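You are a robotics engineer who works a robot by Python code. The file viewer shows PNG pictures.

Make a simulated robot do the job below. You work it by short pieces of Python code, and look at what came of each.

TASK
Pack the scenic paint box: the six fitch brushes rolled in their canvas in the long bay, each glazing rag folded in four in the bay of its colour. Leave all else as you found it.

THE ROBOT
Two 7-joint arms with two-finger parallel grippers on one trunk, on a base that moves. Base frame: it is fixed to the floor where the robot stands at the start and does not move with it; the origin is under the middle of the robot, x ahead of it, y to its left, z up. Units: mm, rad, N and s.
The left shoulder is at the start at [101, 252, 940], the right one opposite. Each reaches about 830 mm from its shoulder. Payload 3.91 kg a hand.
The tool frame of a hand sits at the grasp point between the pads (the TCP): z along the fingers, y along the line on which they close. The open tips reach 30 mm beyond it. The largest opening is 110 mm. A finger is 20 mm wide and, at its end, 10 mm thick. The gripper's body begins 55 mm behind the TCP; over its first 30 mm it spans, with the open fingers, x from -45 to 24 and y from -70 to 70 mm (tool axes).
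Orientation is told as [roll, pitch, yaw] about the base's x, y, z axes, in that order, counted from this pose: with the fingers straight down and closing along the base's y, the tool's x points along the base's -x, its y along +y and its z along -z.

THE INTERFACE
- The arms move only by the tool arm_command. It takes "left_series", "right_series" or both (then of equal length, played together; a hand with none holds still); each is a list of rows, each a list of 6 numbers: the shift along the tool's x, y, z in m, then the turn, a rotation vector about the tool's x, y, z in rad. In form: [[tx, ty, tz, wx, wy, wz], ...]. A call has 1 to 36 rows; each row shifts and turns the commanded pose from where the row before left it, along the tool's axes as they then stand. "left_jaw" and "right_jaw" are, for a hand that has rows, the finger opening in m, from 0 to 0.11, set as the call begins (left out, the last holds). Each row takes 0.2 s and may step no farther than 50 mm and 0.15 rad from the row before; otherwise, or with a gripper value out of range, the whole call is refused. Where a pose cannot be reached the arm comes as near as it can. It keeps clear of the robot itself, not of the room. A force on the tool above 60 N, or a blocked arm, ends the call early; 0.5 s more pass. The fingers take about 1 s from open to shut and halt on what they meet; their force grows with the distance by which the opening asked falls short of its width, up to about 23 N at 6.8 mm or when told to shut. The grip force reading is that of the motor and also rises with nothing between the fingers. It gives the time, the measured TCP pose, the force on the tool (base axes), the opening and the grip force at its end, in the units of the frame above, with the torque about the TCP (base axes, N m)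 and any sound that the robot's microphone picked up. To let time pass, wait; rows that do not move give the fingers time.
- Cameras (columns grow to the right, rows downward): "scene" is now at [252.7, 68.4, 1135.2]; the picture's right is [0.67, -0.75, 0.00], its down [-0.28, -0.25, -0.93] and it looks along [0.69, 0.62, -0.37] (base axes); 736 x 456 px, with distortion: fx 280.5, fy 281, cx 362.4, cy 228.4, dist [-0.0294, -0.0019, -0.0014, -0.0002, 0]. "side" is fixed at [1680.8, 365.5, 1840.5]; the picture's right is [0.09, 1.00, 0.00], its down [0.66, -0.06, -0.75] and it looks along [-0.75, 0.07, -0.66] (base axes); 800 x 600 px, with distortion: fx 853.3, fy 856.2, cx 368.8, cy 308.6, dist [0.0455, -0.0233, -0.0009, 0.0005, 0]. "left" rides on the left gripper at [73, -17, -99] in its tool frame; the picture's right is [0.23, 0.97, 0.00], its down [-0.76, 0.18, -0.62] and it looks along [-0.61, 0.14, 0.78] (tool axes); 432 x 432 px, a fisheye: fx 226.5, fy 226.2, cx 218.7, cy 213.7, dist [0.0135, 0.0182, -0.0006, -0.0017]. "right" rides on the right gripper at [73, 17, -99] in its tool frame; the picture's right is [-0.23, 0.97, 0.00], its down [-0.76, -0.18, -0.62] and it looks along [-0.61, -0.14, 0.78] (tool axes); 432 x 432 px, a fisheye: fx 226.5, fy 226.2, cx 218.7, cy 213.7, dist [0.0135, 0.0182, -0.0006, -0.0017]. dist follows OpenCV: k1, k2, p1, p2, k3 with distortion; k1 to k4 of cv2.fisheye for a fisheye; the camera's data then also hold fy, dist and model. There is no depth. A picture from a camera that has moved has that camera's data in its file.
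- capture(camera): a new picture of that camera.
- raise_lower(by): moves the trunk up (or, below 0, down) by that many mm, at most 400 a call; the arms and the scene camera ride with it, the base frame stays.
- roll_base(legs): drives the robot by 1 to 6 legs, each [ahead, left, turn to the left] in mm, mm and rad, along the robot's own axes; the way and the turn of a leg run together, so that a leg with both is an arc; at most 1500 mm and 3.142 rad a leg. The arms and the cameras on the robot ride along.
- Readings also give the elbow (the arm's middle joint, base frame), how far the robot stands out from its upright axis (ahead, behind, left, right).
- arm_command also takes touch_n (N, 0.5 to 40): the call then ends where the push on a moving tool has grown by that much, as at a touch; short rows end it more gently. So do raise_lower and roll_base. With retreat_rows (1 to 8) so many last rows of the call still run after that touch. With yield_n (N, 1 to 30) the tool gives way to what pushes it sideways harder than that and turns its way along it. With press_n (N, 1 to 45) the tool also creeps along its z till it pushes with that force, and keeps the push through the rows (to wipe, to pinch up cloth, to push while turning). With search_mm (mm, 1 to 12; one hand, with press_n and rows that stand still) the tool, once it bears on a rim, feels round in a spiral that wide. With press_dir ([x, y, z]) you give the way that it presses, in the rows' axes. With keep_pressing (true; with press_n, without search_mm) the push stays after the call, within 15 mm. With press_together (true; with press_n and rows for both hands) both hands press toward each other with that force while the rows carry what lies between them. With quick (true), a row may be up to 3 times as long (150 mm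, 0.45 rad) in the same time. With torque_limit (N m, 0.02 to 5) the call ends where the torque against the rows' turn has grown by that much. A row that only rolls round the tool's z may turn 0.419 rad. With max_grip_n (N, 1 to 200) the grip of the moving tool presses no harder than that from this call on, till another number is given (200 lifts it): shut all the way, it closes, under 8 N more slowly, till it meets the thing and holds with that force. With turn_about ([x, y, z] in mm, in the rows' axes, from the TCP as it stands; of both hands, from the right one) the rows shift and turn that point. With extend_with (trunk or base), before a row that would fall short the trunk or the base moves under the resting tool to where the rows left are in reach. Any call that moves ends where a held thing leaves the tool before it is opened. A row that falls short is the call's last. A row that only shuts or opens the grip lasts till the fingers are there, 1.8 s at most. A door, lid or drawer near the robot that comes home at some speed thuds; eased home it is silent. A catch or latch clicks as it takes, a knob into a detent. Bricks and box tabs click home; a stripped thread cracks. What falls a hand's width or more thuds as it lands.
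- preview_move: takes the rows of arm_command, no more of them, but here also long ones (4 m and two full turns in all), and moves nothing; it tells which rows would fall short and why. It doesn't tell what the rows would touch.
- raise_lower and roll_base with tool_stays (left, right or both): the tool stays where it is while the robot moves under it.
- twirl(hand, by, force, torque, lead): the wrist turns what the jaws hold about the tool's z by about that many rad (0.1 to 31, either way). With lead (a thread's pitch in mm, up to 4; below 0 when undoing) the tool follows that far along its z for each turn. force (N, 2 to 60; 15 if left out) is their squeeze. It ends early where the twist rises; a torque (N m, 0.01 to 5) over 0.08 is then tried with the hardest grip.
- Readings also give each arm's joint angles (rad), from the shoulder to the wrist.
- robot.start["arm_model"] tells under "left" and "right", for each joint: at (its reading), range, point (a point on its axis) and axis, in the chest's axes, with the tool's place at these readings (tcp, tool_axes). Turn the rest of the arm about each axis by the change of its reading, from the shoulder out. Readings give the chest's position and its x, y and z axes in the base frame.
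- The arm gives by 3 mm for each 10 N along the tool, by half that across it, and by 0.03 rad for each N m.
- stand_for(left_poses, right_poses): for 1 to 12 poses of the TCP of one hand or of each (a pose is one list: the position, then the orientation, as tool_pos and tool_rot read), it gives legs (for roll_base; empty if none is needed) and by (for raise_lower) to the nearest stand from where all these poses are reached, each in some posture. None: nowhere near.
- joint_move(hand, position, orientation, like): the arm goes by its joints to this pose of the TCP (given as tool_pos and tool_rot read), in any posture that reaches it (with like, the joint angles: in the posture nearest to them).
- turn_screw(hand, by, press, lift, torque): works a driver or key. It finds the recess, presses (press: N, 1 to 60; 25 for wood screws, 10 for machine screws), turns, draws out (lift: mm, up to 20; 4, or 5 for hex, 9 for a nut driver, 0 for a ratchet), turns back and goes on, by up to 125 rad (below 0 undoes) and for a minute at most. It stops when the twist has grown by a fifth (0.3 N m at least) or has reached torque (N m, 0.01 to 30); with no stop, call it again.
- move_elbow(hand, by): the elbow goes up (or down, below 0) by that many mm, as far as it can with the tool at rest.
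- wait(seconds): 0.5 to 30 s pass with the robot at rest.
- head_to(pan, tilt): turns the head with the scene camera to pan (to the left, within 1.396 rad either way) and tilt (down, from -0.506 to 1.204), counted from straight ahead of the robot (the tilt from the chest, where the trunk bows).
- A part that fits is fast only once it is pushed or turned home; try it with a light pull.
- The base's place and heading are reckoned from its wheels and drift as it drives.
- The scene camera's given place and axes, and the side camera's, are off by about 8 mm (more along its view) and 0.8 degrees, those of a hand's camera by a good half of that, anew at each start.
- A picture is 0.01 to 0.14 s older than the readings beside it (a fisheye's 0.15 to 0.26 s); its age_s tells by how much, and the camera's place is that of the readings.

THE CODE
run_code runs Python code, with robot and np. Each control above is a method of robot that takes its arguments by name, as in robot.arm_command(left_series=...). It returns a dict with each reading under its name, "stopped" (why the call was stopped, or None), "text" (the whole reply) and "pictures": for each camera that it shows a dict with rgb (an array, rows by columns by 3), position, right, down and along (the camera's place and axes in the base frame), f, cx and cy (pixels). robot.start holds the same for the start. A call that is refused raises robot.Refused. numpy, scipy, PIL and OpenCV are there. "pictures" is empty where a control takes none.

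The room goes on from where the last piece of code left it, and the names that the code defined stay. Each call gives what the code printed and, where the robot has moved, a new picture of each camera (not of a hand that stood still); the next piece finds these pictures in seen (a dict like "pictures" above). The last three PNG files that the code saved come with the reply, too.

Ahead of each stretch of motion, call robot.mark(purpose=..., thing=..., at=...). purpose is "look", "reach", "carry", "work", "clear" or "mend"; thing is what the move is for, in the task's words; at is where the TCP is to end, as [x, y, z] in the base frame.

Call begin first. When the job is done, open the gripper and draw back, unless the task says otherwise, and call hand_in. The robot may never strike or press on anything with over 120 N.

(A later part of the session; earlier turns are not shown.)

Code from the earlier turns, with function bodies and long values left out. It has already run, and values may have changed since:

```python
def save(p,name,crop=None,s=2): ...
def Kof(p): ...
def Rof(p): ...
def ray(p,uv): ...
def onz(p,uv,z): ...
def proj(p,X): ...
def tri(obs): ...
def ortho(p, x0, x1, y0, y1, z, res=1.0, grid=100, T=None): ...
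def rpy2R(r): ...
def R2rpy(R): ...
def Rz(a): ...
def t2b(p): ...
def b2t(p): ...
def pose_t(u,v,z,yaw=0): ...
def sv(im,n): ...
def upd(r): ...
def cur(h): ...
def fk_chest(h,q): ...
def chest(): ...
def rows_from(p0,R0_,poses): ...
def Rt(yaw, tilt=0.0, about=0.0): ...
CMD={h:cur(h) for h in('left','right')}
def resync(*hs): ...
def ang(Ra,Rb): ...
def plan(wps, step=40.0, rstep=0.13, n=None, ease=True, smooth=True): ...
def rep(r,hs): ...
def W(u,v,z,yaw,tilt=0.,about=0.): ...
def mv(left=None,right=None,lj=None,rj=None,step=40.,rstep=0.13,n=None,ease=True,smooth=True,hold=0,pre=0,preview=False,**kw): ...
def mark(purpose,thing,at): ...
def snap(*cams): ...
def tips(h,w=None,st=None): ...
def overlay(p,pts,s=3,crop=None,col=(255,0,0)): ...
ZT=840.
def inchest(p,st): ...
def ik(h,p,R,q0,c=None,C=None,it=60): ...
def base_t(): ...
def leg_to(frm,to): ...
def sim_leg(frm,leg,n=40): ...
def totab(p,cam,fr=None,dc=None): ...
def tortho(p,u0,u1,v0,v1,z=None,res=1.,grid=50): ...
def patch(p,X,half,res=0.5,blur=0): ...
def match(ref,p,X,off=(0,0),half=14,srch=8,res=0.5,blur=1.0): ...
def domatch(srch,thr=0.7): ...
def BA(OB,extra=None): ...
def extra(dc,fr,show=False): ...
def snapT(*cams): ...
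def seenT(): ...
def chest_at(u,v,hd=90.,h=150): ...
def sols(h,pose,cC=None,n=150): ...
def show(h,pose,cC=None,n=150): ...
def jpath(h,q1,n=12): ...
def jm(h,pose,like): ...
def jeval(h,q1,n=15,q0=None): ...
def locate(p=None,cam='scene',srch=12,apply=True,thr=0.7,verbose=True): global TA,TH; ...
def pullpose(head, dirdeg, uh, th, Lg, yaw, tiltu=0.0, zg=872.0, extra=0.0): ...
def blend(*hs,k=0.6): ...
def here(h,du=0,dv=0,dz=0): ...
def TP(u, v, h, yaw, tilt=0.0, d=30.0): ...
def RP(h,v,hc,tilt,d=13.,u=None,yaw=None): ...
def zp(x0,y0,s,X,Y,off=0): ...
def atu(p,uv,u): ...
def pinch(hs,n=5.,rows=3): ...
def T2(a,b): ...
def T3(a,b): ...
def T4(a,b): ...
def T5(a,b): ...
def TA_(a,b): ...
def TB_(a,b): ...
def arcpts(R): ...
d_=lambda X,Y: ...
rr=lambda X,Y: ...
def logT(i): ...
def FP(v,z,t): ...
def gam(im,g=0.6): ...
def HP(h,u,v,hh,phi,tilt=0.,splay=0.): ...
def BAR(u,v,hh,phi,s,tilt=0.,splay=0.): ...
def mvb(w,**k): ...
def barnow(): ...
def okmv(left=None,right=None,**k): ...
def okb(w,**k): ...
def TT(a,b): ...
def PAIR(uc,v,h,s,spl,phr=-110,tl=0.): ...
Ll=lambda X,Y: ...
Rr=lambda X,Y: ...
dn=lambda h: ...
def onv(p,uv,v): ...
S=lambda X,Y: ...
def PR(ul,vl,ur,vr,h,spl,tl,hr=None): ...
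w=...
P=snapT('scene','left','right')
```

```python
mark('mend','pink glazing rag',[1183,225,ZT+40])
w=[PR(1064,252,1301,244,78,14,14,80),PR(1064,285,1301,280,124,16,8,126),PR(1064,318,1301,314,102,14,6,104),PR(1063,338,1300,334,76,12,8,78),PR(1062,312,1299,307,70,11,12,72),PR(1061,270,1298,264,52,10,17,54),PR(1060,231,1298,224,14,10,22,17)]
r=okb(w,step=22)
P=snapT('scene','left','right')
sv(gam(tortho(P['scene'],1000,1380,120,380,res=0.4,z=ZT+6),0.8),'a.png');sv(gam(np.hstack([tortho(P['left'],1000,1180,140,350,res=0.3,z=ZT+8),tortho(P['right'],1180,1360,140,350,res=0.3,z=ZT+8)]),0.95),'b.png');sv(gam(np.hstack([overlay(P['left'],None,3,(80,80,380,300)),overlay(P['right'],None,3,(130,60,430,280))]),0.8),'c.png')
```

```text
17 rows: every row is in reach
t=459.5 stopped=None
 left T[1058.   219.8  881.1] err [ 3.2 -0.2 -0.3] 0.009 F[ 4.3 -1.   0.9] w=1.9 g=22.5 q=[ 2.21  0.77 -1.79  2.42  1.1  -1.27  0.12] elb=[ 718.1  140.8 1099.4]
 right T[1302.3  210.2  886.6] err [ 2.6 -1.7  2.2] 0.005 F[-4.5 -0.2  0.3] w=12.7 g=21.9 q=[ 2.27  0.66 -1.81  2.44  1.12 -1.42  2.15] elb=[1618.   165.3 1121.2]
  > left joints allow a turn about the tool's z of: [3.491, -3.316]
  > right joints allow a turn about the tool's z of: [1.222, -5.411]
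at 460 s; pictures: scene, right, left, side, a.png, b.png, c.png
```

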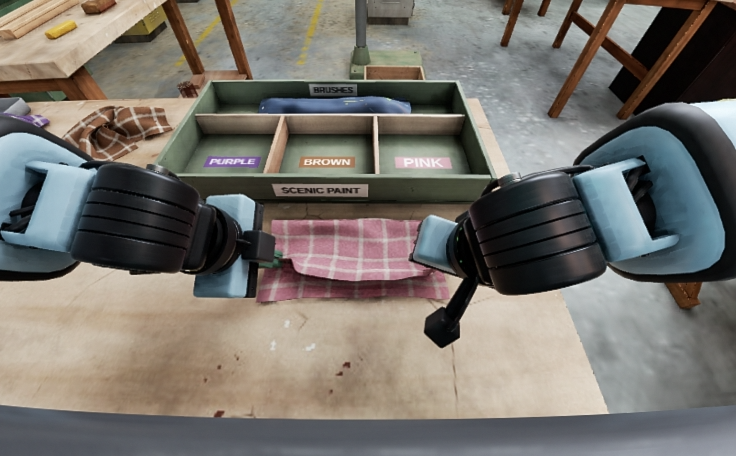

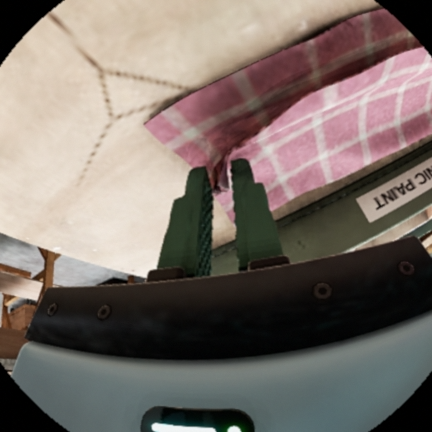

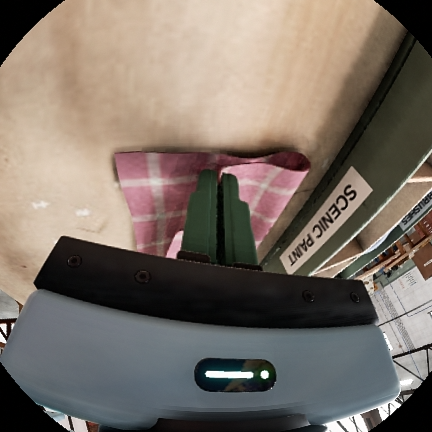

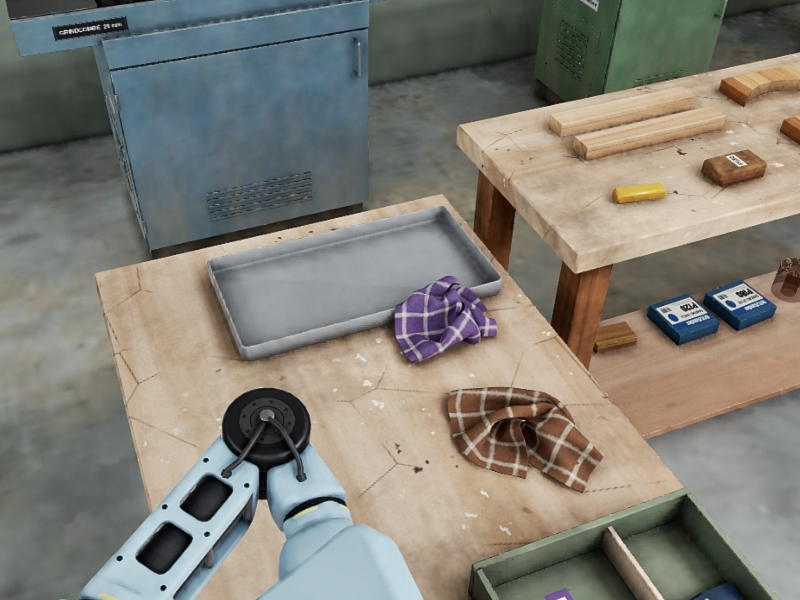

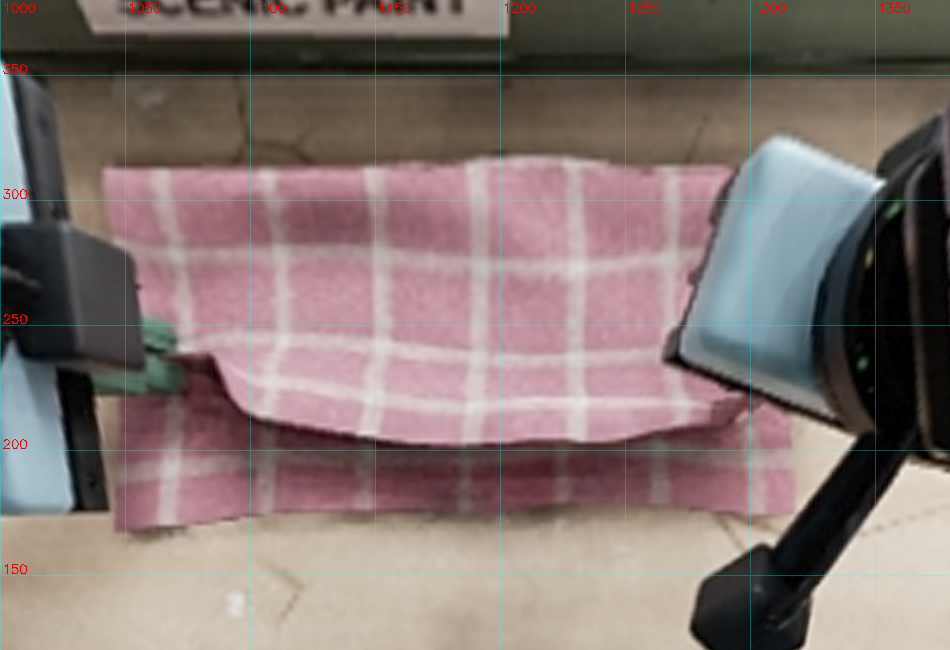

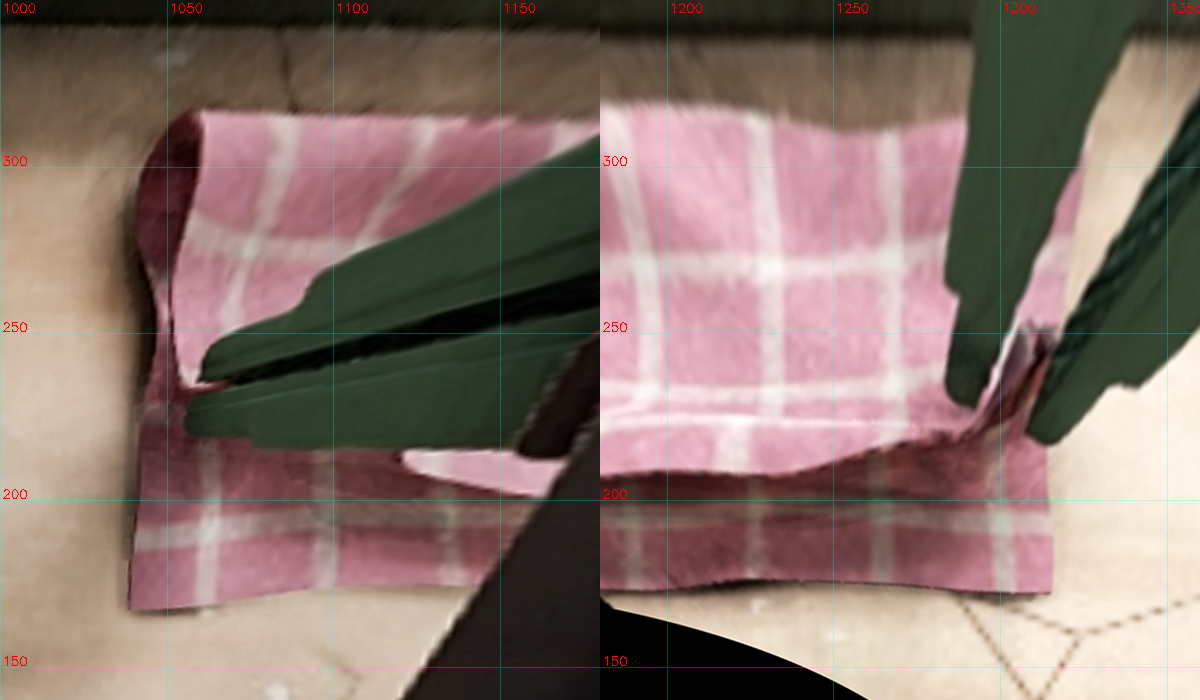

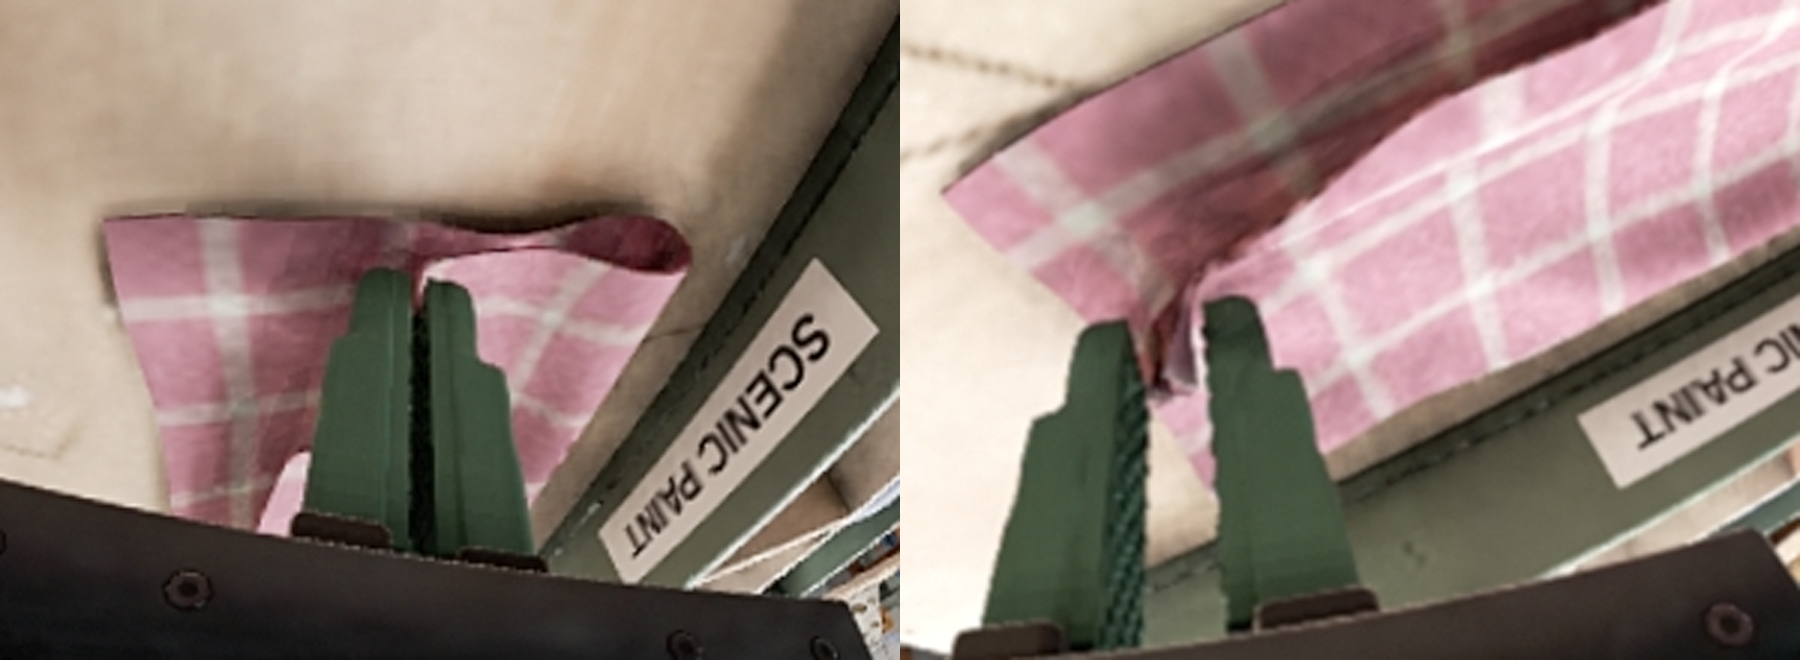

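```python
mark('clear','pink glazing rag',[1183,170,ZT+80])
w=[PR(1056,222,1296,219,14,10,22,18),PR(1054,195,1299,196,17,9,16,21),PR(1050,170,1305,172,30,8,6,32),PR(1035,165,1325,170,70,10,0,70)]
r=okb(w,step=18,lj=16,rj=28,pre=2)
P=snapT('scene','left','right')
sv(gam(tortho(P['scene'],1000,1380,120,380,res=0.4,z=ZT+6),0.8),'a.png');sv(gam(np.hstack([tortho(P['left'],1000,1180,140,350,res=0.3,z=ZT+8),tortho(P['right'],1180,1360,140,350,res=0.3,z=ZT+8)]),0.95),'b.png');sv(gam(np.hstack([overlay(P['left'],None,3,(120,80,420,300)),overlay(P['right'],None,3,(130,60,430,280))]),0.8),'c.png')
```

```text
7 rows: every row is in reach
t=463.0 stopped=None
 left T[1031.9  165.9  939.1] err [ 2.1  0.9 -0.4] 0.003 F[0.6 1.  0. ] w=16.1 g=0.1 q=[ 2.35  0.87 -1.64  2.39  1.76 -1.36 -0.07] elb=[ 696.8  112.5 1129.6]
 right T[1333.   169.6  941.6] err [3.  0.9 2.1] 0.012 F[ 0.3  0.4 -0.4] w=27.7 g=0.0 q=[ 2.37  0.87 -1.64  2.41  1.73 -1.37  1.8 ] elb=[1670.1  122.6 1137. ]
  > left joints allow a turn about the tool's z of: [2.967, -3.142]
  > right joints allow a turn about the tool's z of: [1.222, -4.712]
at 463 s; pictures: scene, right, left, side, a.png, b.png, c.png
```

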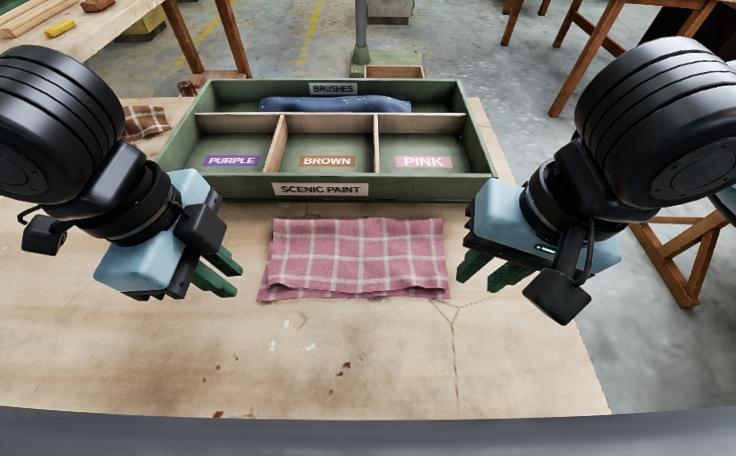

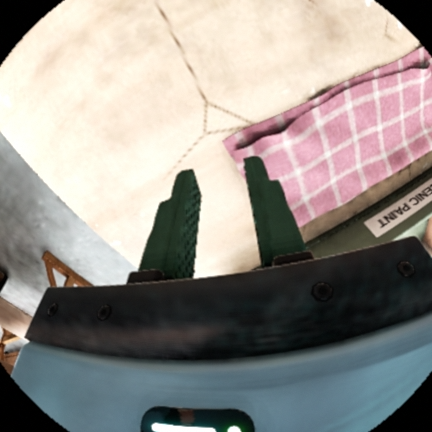

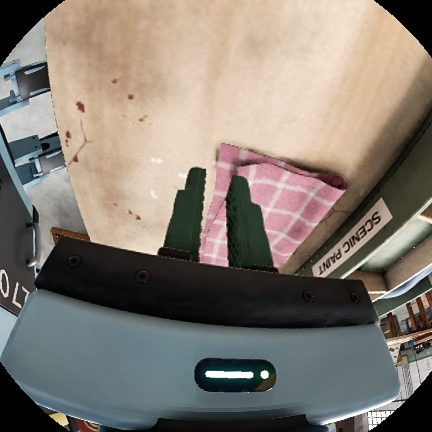

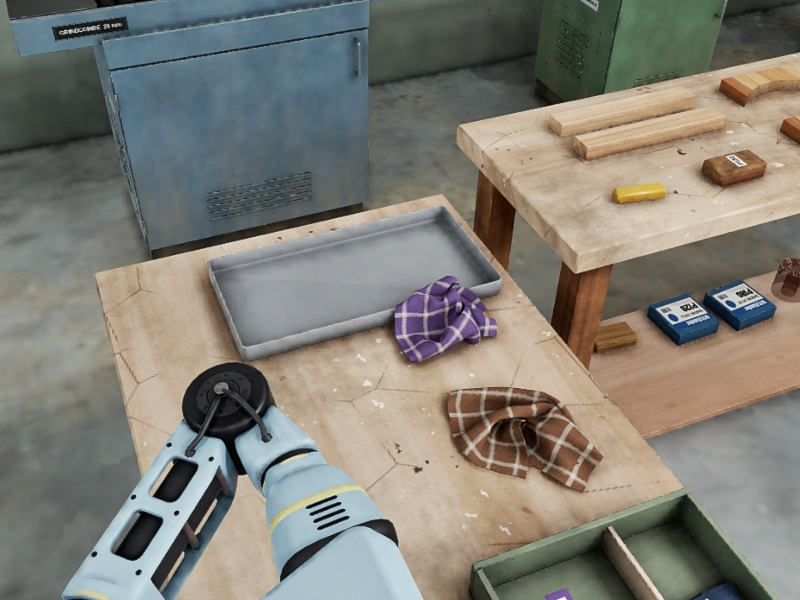

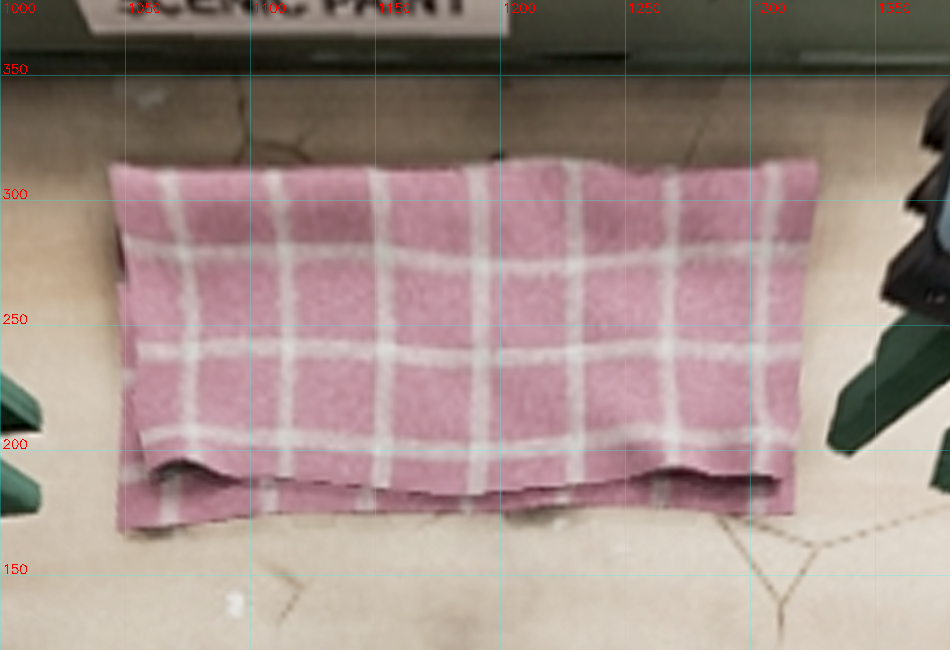

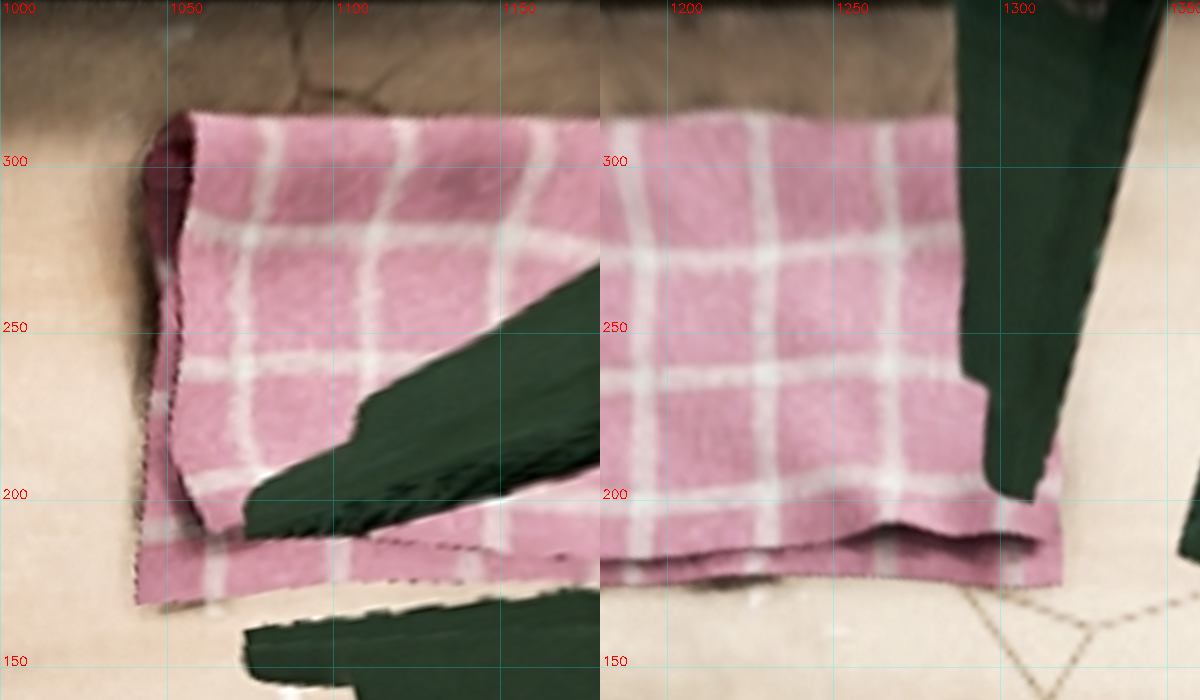

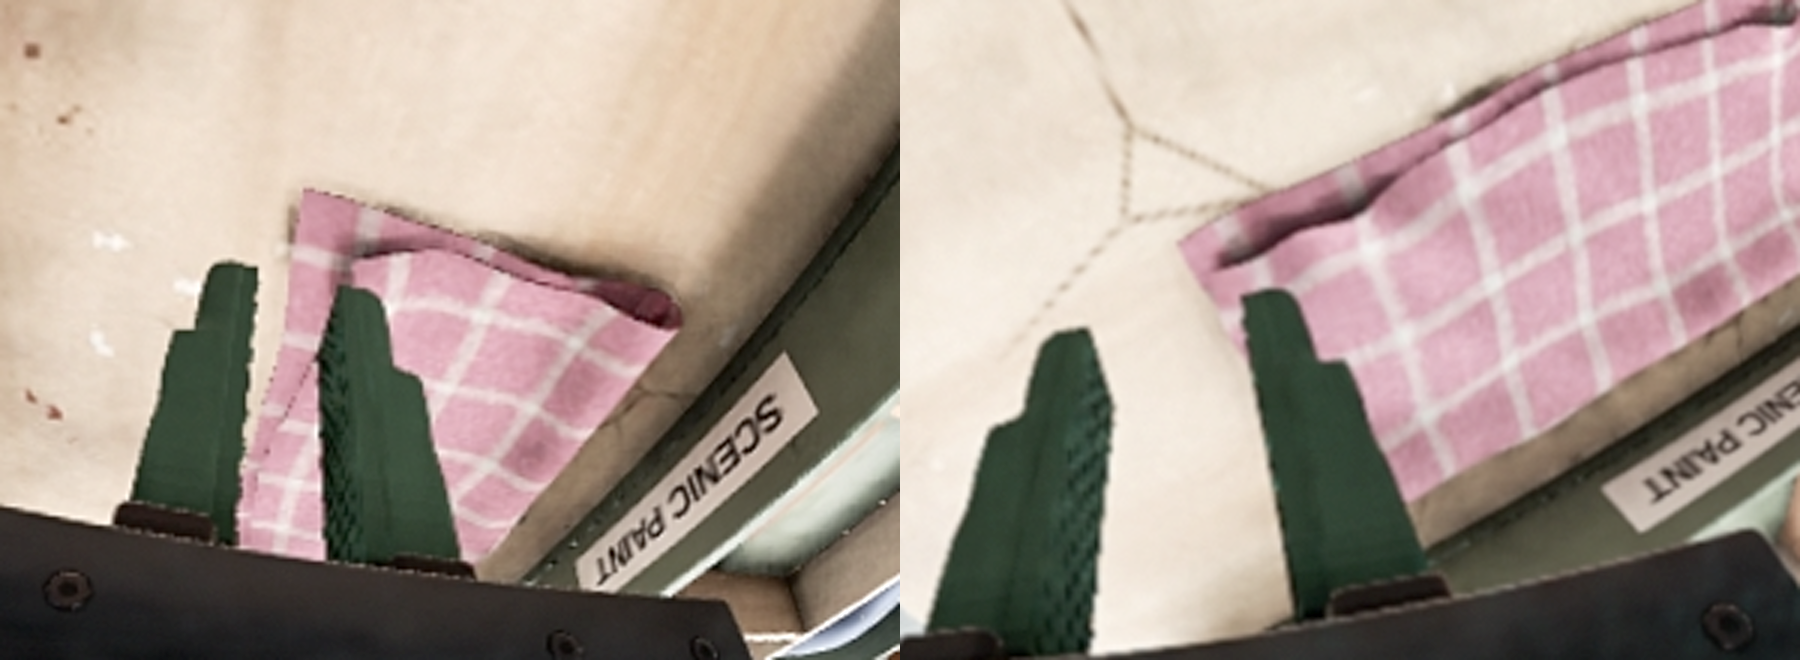

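```python
def pv(w,**k):
    r=robot.preview_move(**{h+'_series':rows_from(*CMD[h],[p[i] for p in w]) for i,h in enumerate(('left','right'))});return r['text']
for spl in (4,8,12):
    w=[(HP('left',1150,170,100,40,0,10),HP('right',1350,250,90,-30,0,10)),(HP('left',1260,185,70,80,3,spl),HP('right',1330,310,70,50,3,spl)),BAR(1302,248,50,90,50,6,spl),BAR(1302,248,5,90,50,6,spl)]
    print(spl,mvb(w,preview=True) is None)
```

```text
29 rows: every row is in reach
4 False
29 rows: every row is in reach
8 False
29 rows: every row is in reach
12 False
at 463 s; pictures: scene, side
```

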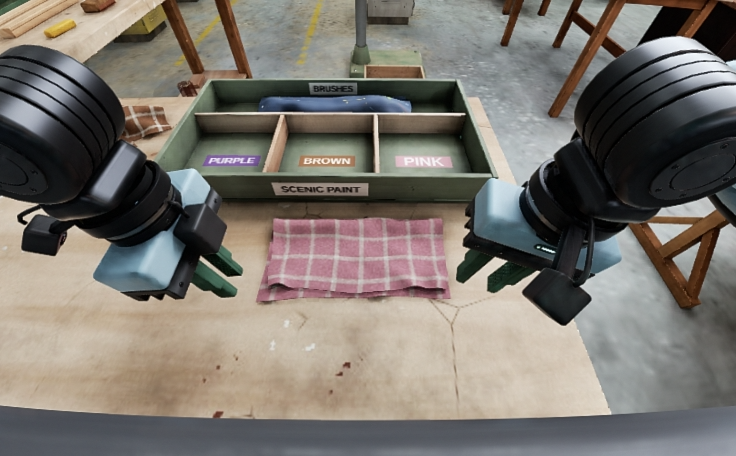

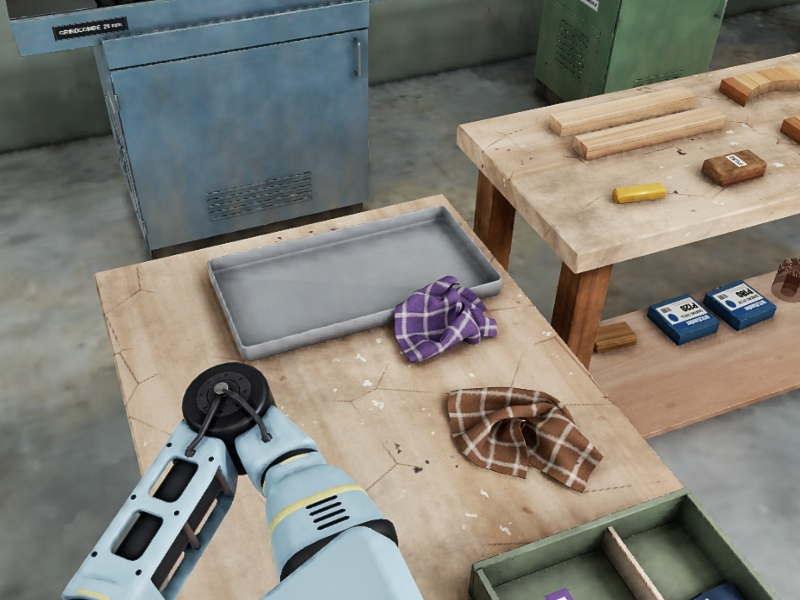

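```python
print(base_t()*[1,1,57.3])
mark('reach','pink glazing rag',[1100,240,ZT+100])
r=upd(robot.roll_base(legs=[leg_to(base_t(),[1225,-125,np.pi/2])]));resync();print(r['stopped']);locate()
P=snapT('scene');sv(gam(tortho(P['scene'],950,1450,120,600,res=0.5,z=ZT+4),0.8),'a.png')
for h in('left','right'):
    p,R=cur(h);print(h,b2t(p+R[:,2]*30))
print(P['scene']['position'])
```

```text
[1185.8 -191.7   90.4]
stopped in leg 1: the robot was blocked (the scanner: something stands in the base's way); the commanded pose is now the measured one
locate scene n 2 of 4 shift [-0.5  4.3] at [1197.  318.] turn -2.02 rms 0.04
left [1043.   172.8  909.1]
right [1334.5  175.   910.6]
[1201.1   32.4 1219. ]
at 465 s; pictures: scene, right, left, side, a.png
```

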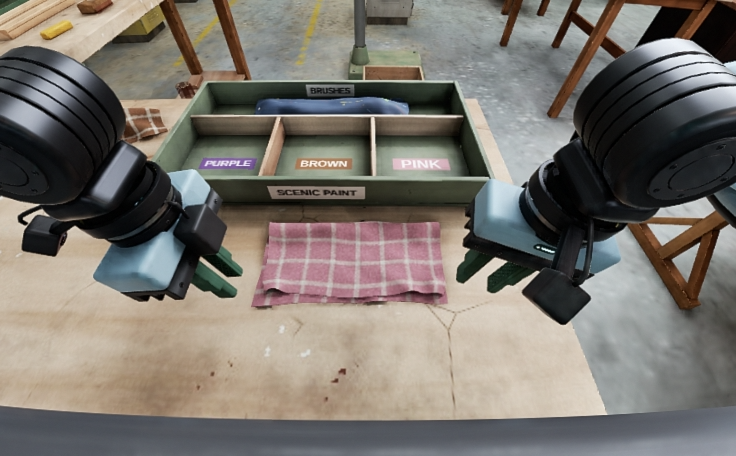

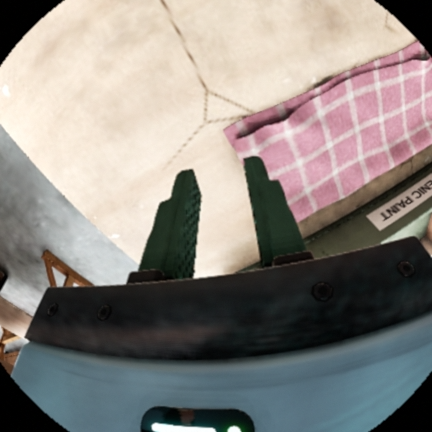

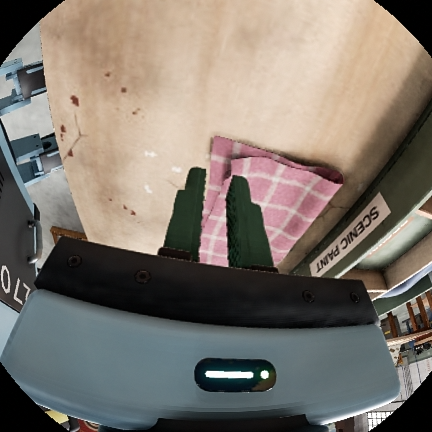

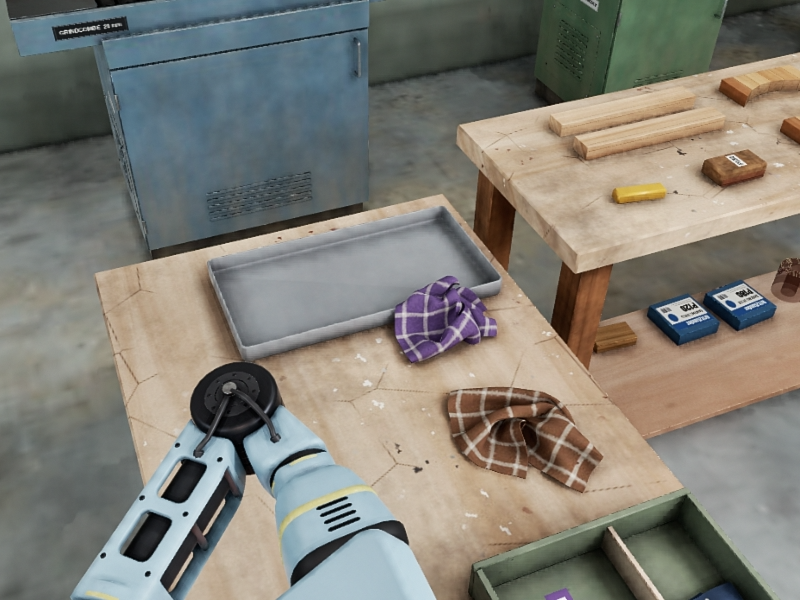

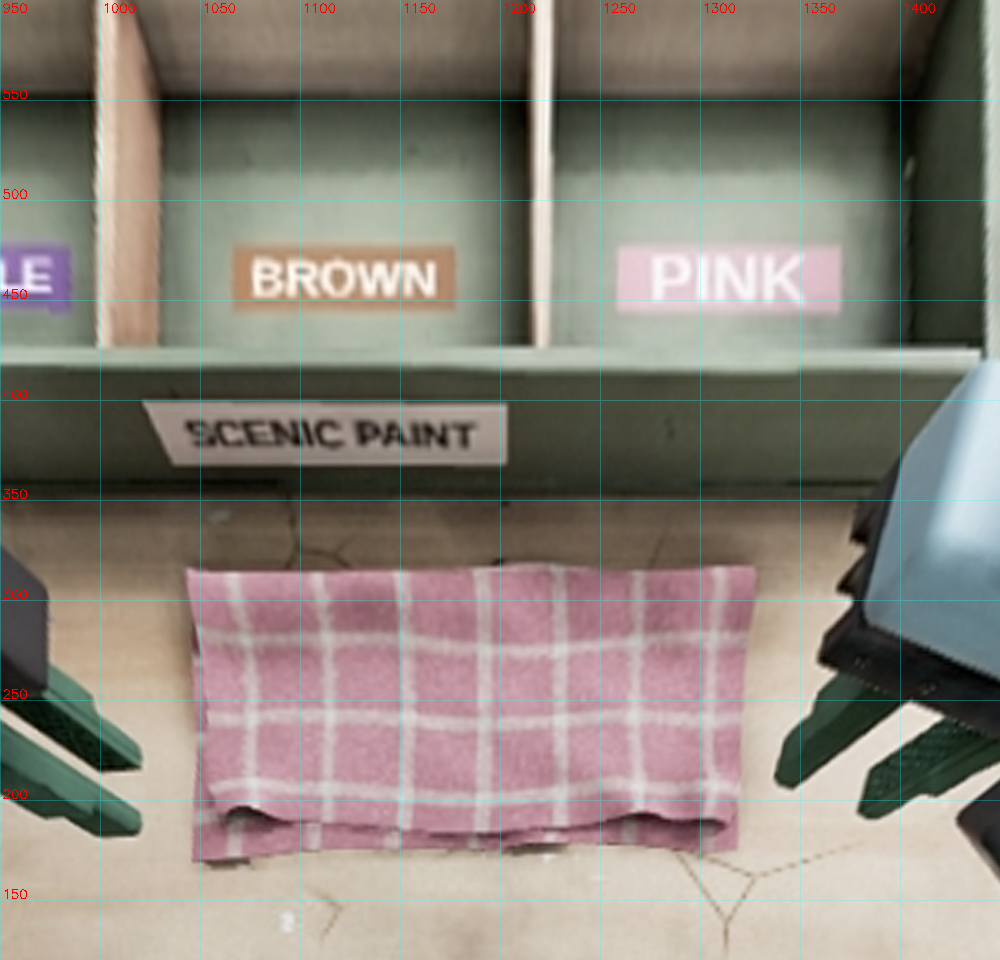

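```python
print(base_t()*[1,1,57.3])
def pvl(w):
    # long rows preview through waypoints
    a={}
    for i,h in enumerate(('left','right')):
        a[h+'_series']=rows_from(*CMD[h],[p[i] for p in w])
    return robot.preview_move(**a)['text']
ap=[(HP('left',1030,260,85,-45,0,10),HP('right',1200,175,85,-98,0,6)),BAR(1064,249,55,-90,50,6,5),BAR(1064,249,6,-90,50,6,5)]
lift=[BAR(1110,249,110,-90,50,10,5),BAR(1220,260,215,-80,50,10,5),BAR(1290,300,270,-40,50,20,5),BAR(1306,385,310,0,50,30,5),BAR(1306,385,255,0,50,30,5),BAR(1306,535,100,0,50,35,5),BAR(1306,470,80,0,50,25,5),BAR(1306,410,22,0,50,20,5)]
print(pvl(ap+lift))
print(pvl([BAR(1200,260,100,0,25,0,0)]))
```

```text
[1188.4 -181.3   90.2]
every row is in reach
left hand would fall short: row 1 (row 1: the arm would meet the other arm; short by 17.0 mm and 0.017 rad; another posture of the arm reaches the last pose; with extend_with the robot looks for a place from which the rows are in reach)
right hand would fall short: row 1 (row 1: the arm would meet the other arm; short by 8.0 mm and 0.105 rad; another posture of the arm reaches the last pose; with extend_with the robot looks for a place from which the rows are in reach)
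at 465 s; pictures: scene, side
```

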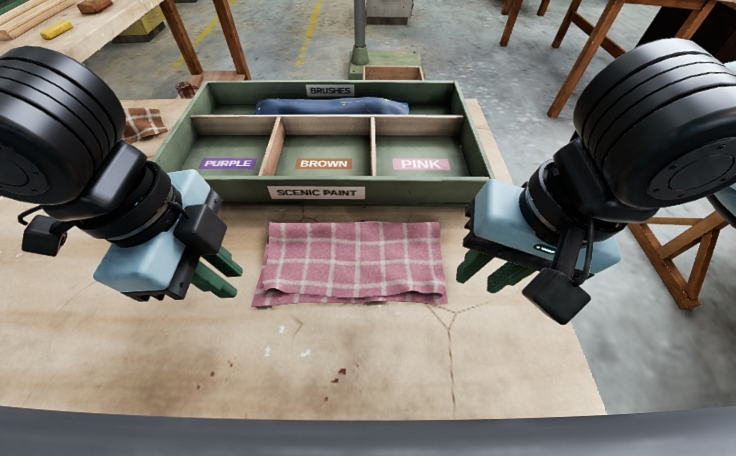

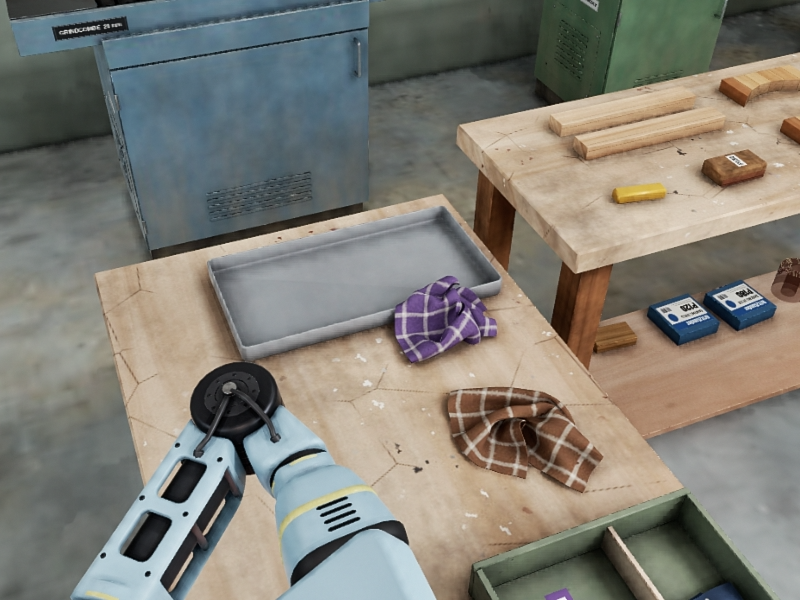

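```python
mark('reach','pink glazing rag',[1064,251,ZT+40])
ap=[(HP('left',1035,255,80,-45,2,9),HP('right',1200,180,80,-98,2,6)),BAR(1064,251,55,-90,49,6,5),BAR(1063,251,16,-90,49,6,4)]
r=okb(ap,lj=40,rj=40)
P=snapT('scene','left','right')
sv(gam(np.hstack([overlay(P['left'],None,4,(110,90,330,270)),overlay(P['right'],None,4,(110,90,330,270))]),0.8),'a.png')
sv(gam(np.hstack([tortho(P['left'],1010,1130,160,340,res=0.25,z=ZT+4,grid=20),tortho(P['right'],1010,1130,160,340,res=0.25,z=ZT+4,grid=20)]),0.9),'b.png')
for h in('left','right'):
    p,R=cur(h);print(h,b2t(p+R[:,2]*30))
```

```text
15 rows: every row is in reach
t=468.9 stopped=None
 left T[1060.   301.9  886.1] err [ 0.1 -0.2  0.3] 0.004 F[ 0.2 -0.1  0. ] w=40.1 g=0.1 q=[ 2.12  0.63 -1.63  1.84  1.68 -1.44 -1.96] elb=[ 765.8  176.3 1089.7]
 right T[1060.2  202.3  885.7] err [ 0.3  2.3 -0.1] 0.004 F[ 0.4 -0.5 -0.6] w=39.4 g=0.1 q=[ 2.27 -0.21 -1.75  1.56  1.68 -1.48  1.74] elb=[1340.4  206.  1132.6]
  > left joints allow a turn about the tool's z of: [1.047, -5.236]
  > right joints allow a turn about the tool's z of: [0.873, -3.142]
  > stops so far: 1
left [1063.1  299.7  856.3]
right [1063.3  204.5  855.9]
at 469 s; pictures: scene, right, left, side, a.png, b.png
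```

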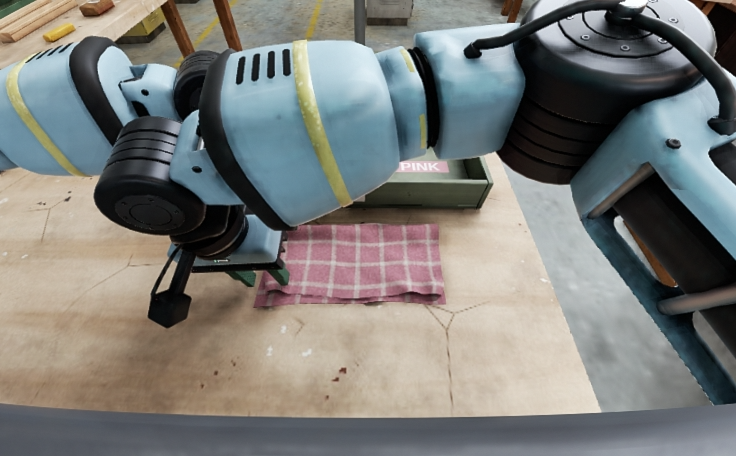

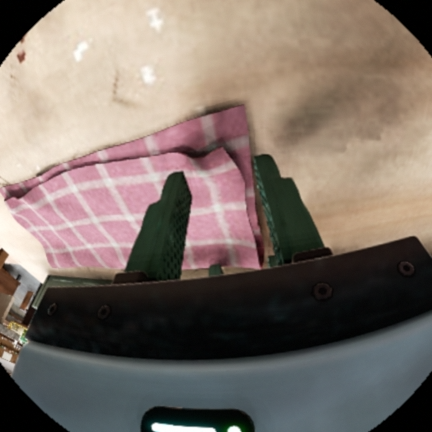

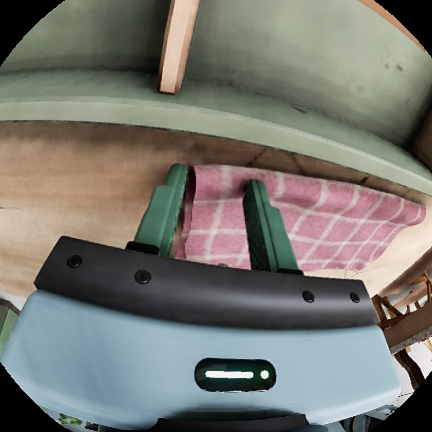

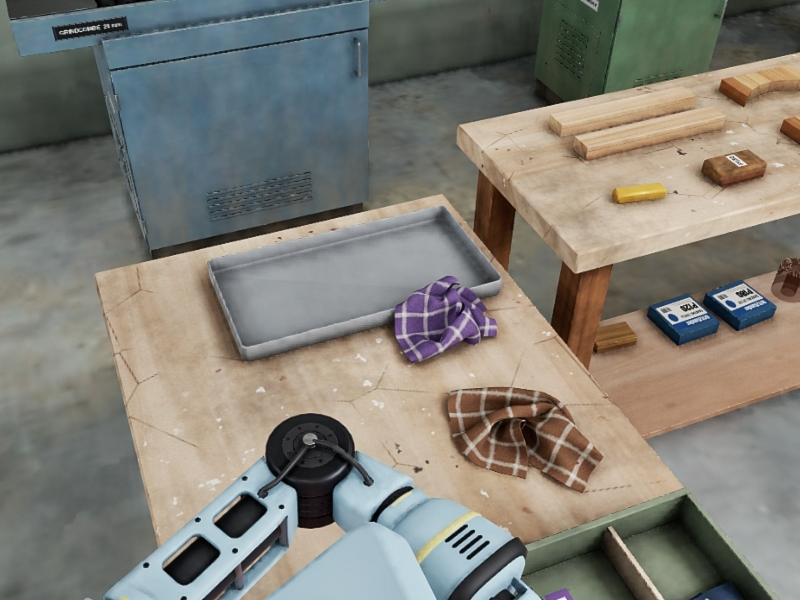

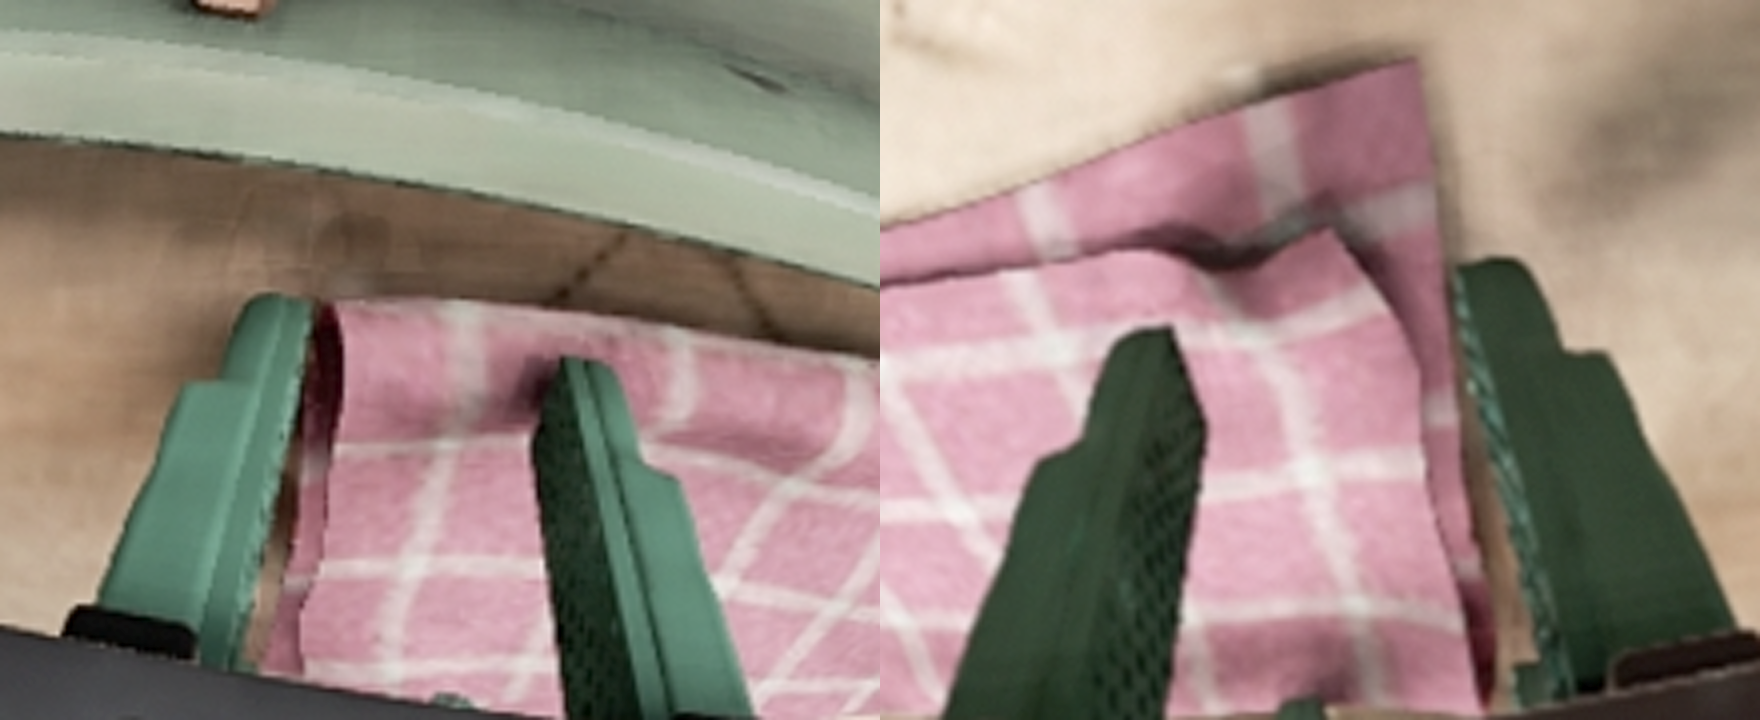

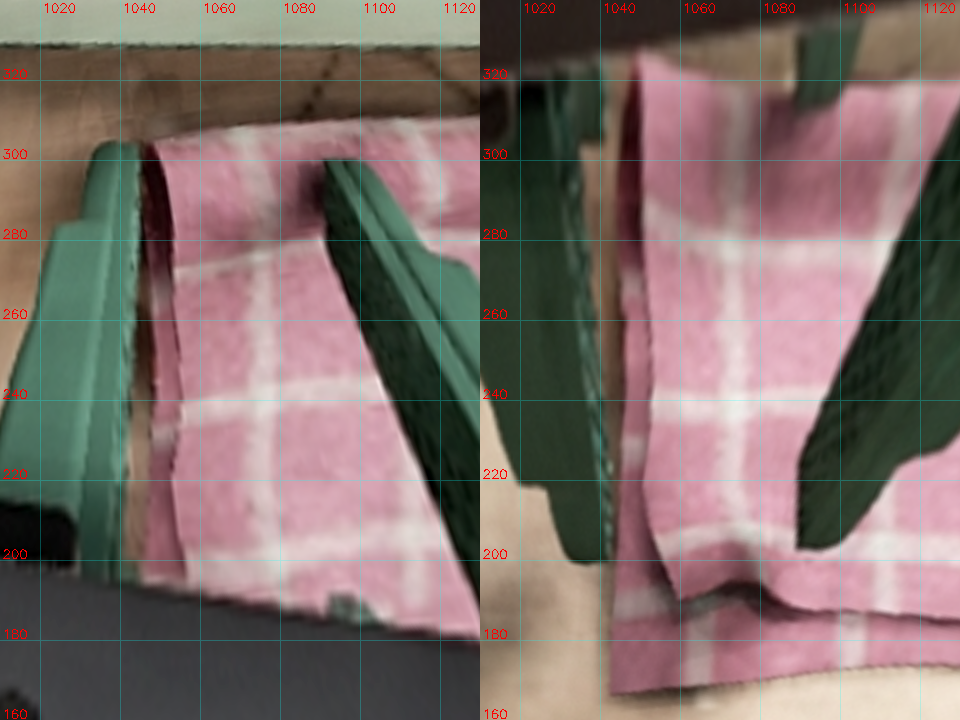

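```python
mark('reach','pink glazing rag',[1077,251,ZT+35])
r=mvb([BAR(1061,251,7,-90,49,6,4)],n=1)
r=mv(left=[],right=[],hold=3,press_n=5)
def tip(h):
    p,R=cur(h);return b2t(p+R[:,2]*30)-[0,0,ZT]
print(tip('left'),tip('right'))
P=snapT('left','right')
sv(gam(np.hstack([overlay(P['left'],None,4,(110,90,330,270)),overlay(P['right'],None,4,(110,90,330,270))]),0.8),'a.png')
```

```text
t=469.5 stopped=None
 left T[1056.5  301.8  874.8] err [-1.3 -0.3 -2. ] 0.006 F[-0.6 -0.2  0.1] w=40.1 g=0.1 q=[ 2.11  0.64 -1.64  1.84  1.66 -1.43 -1.96] elb=[ 763.3  175.9 1084.2]
 right T[1058.5  202.3  877.3] err [0.6 2.4 0.5] 0.006 F[0.6 0.  0. ] w=39.4 g=0.0 q=[ 2.26 -0.21 -1.76  1.55  1.67 -1.47  1.74] elb=[1338.   209.9 1128.4]
  > left joints allow a turn about the tool's z of: [1.047, -4.887]
  > right joints allow a turn about the tool's z of: [0.524, -3.142]
  > stops so far: 1
t=470.4 stopped=None
 left T[1058.9  302.   872. ] err [ 1.  -0.1 -4.8] 0.004 F[-1.5 -0.6  7.2] w=40.5 g=1.0 q=[ 2.1   0.63 -1.64  1.83  1.65 -1.43 -1.96] elb=[ 763.7  178.5 1083.9]
 right T[1058.4  201.9  874.1] err [ 0.5  2.  -2.7] 0.006 F[0.6 1.1 1.1] w=39.6 g=0.0 q=[ 2.25 -0.21 -1.77  1.55  1.66 -1.46  1.74] elb=[1340.1  207.9 1127.2]
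  > left joints allow a turn about the tool's z of: [1.047, -4.887]
  > right joints allow a turn about the tool's z of: [1.047, -3.142]
  > stops so far: 1
  resync left
  resync right
[1062.   300.     2.2] [1061.5  204.1    4.3]
at 470 s; pictures: scene, right, left, side, a.png
```

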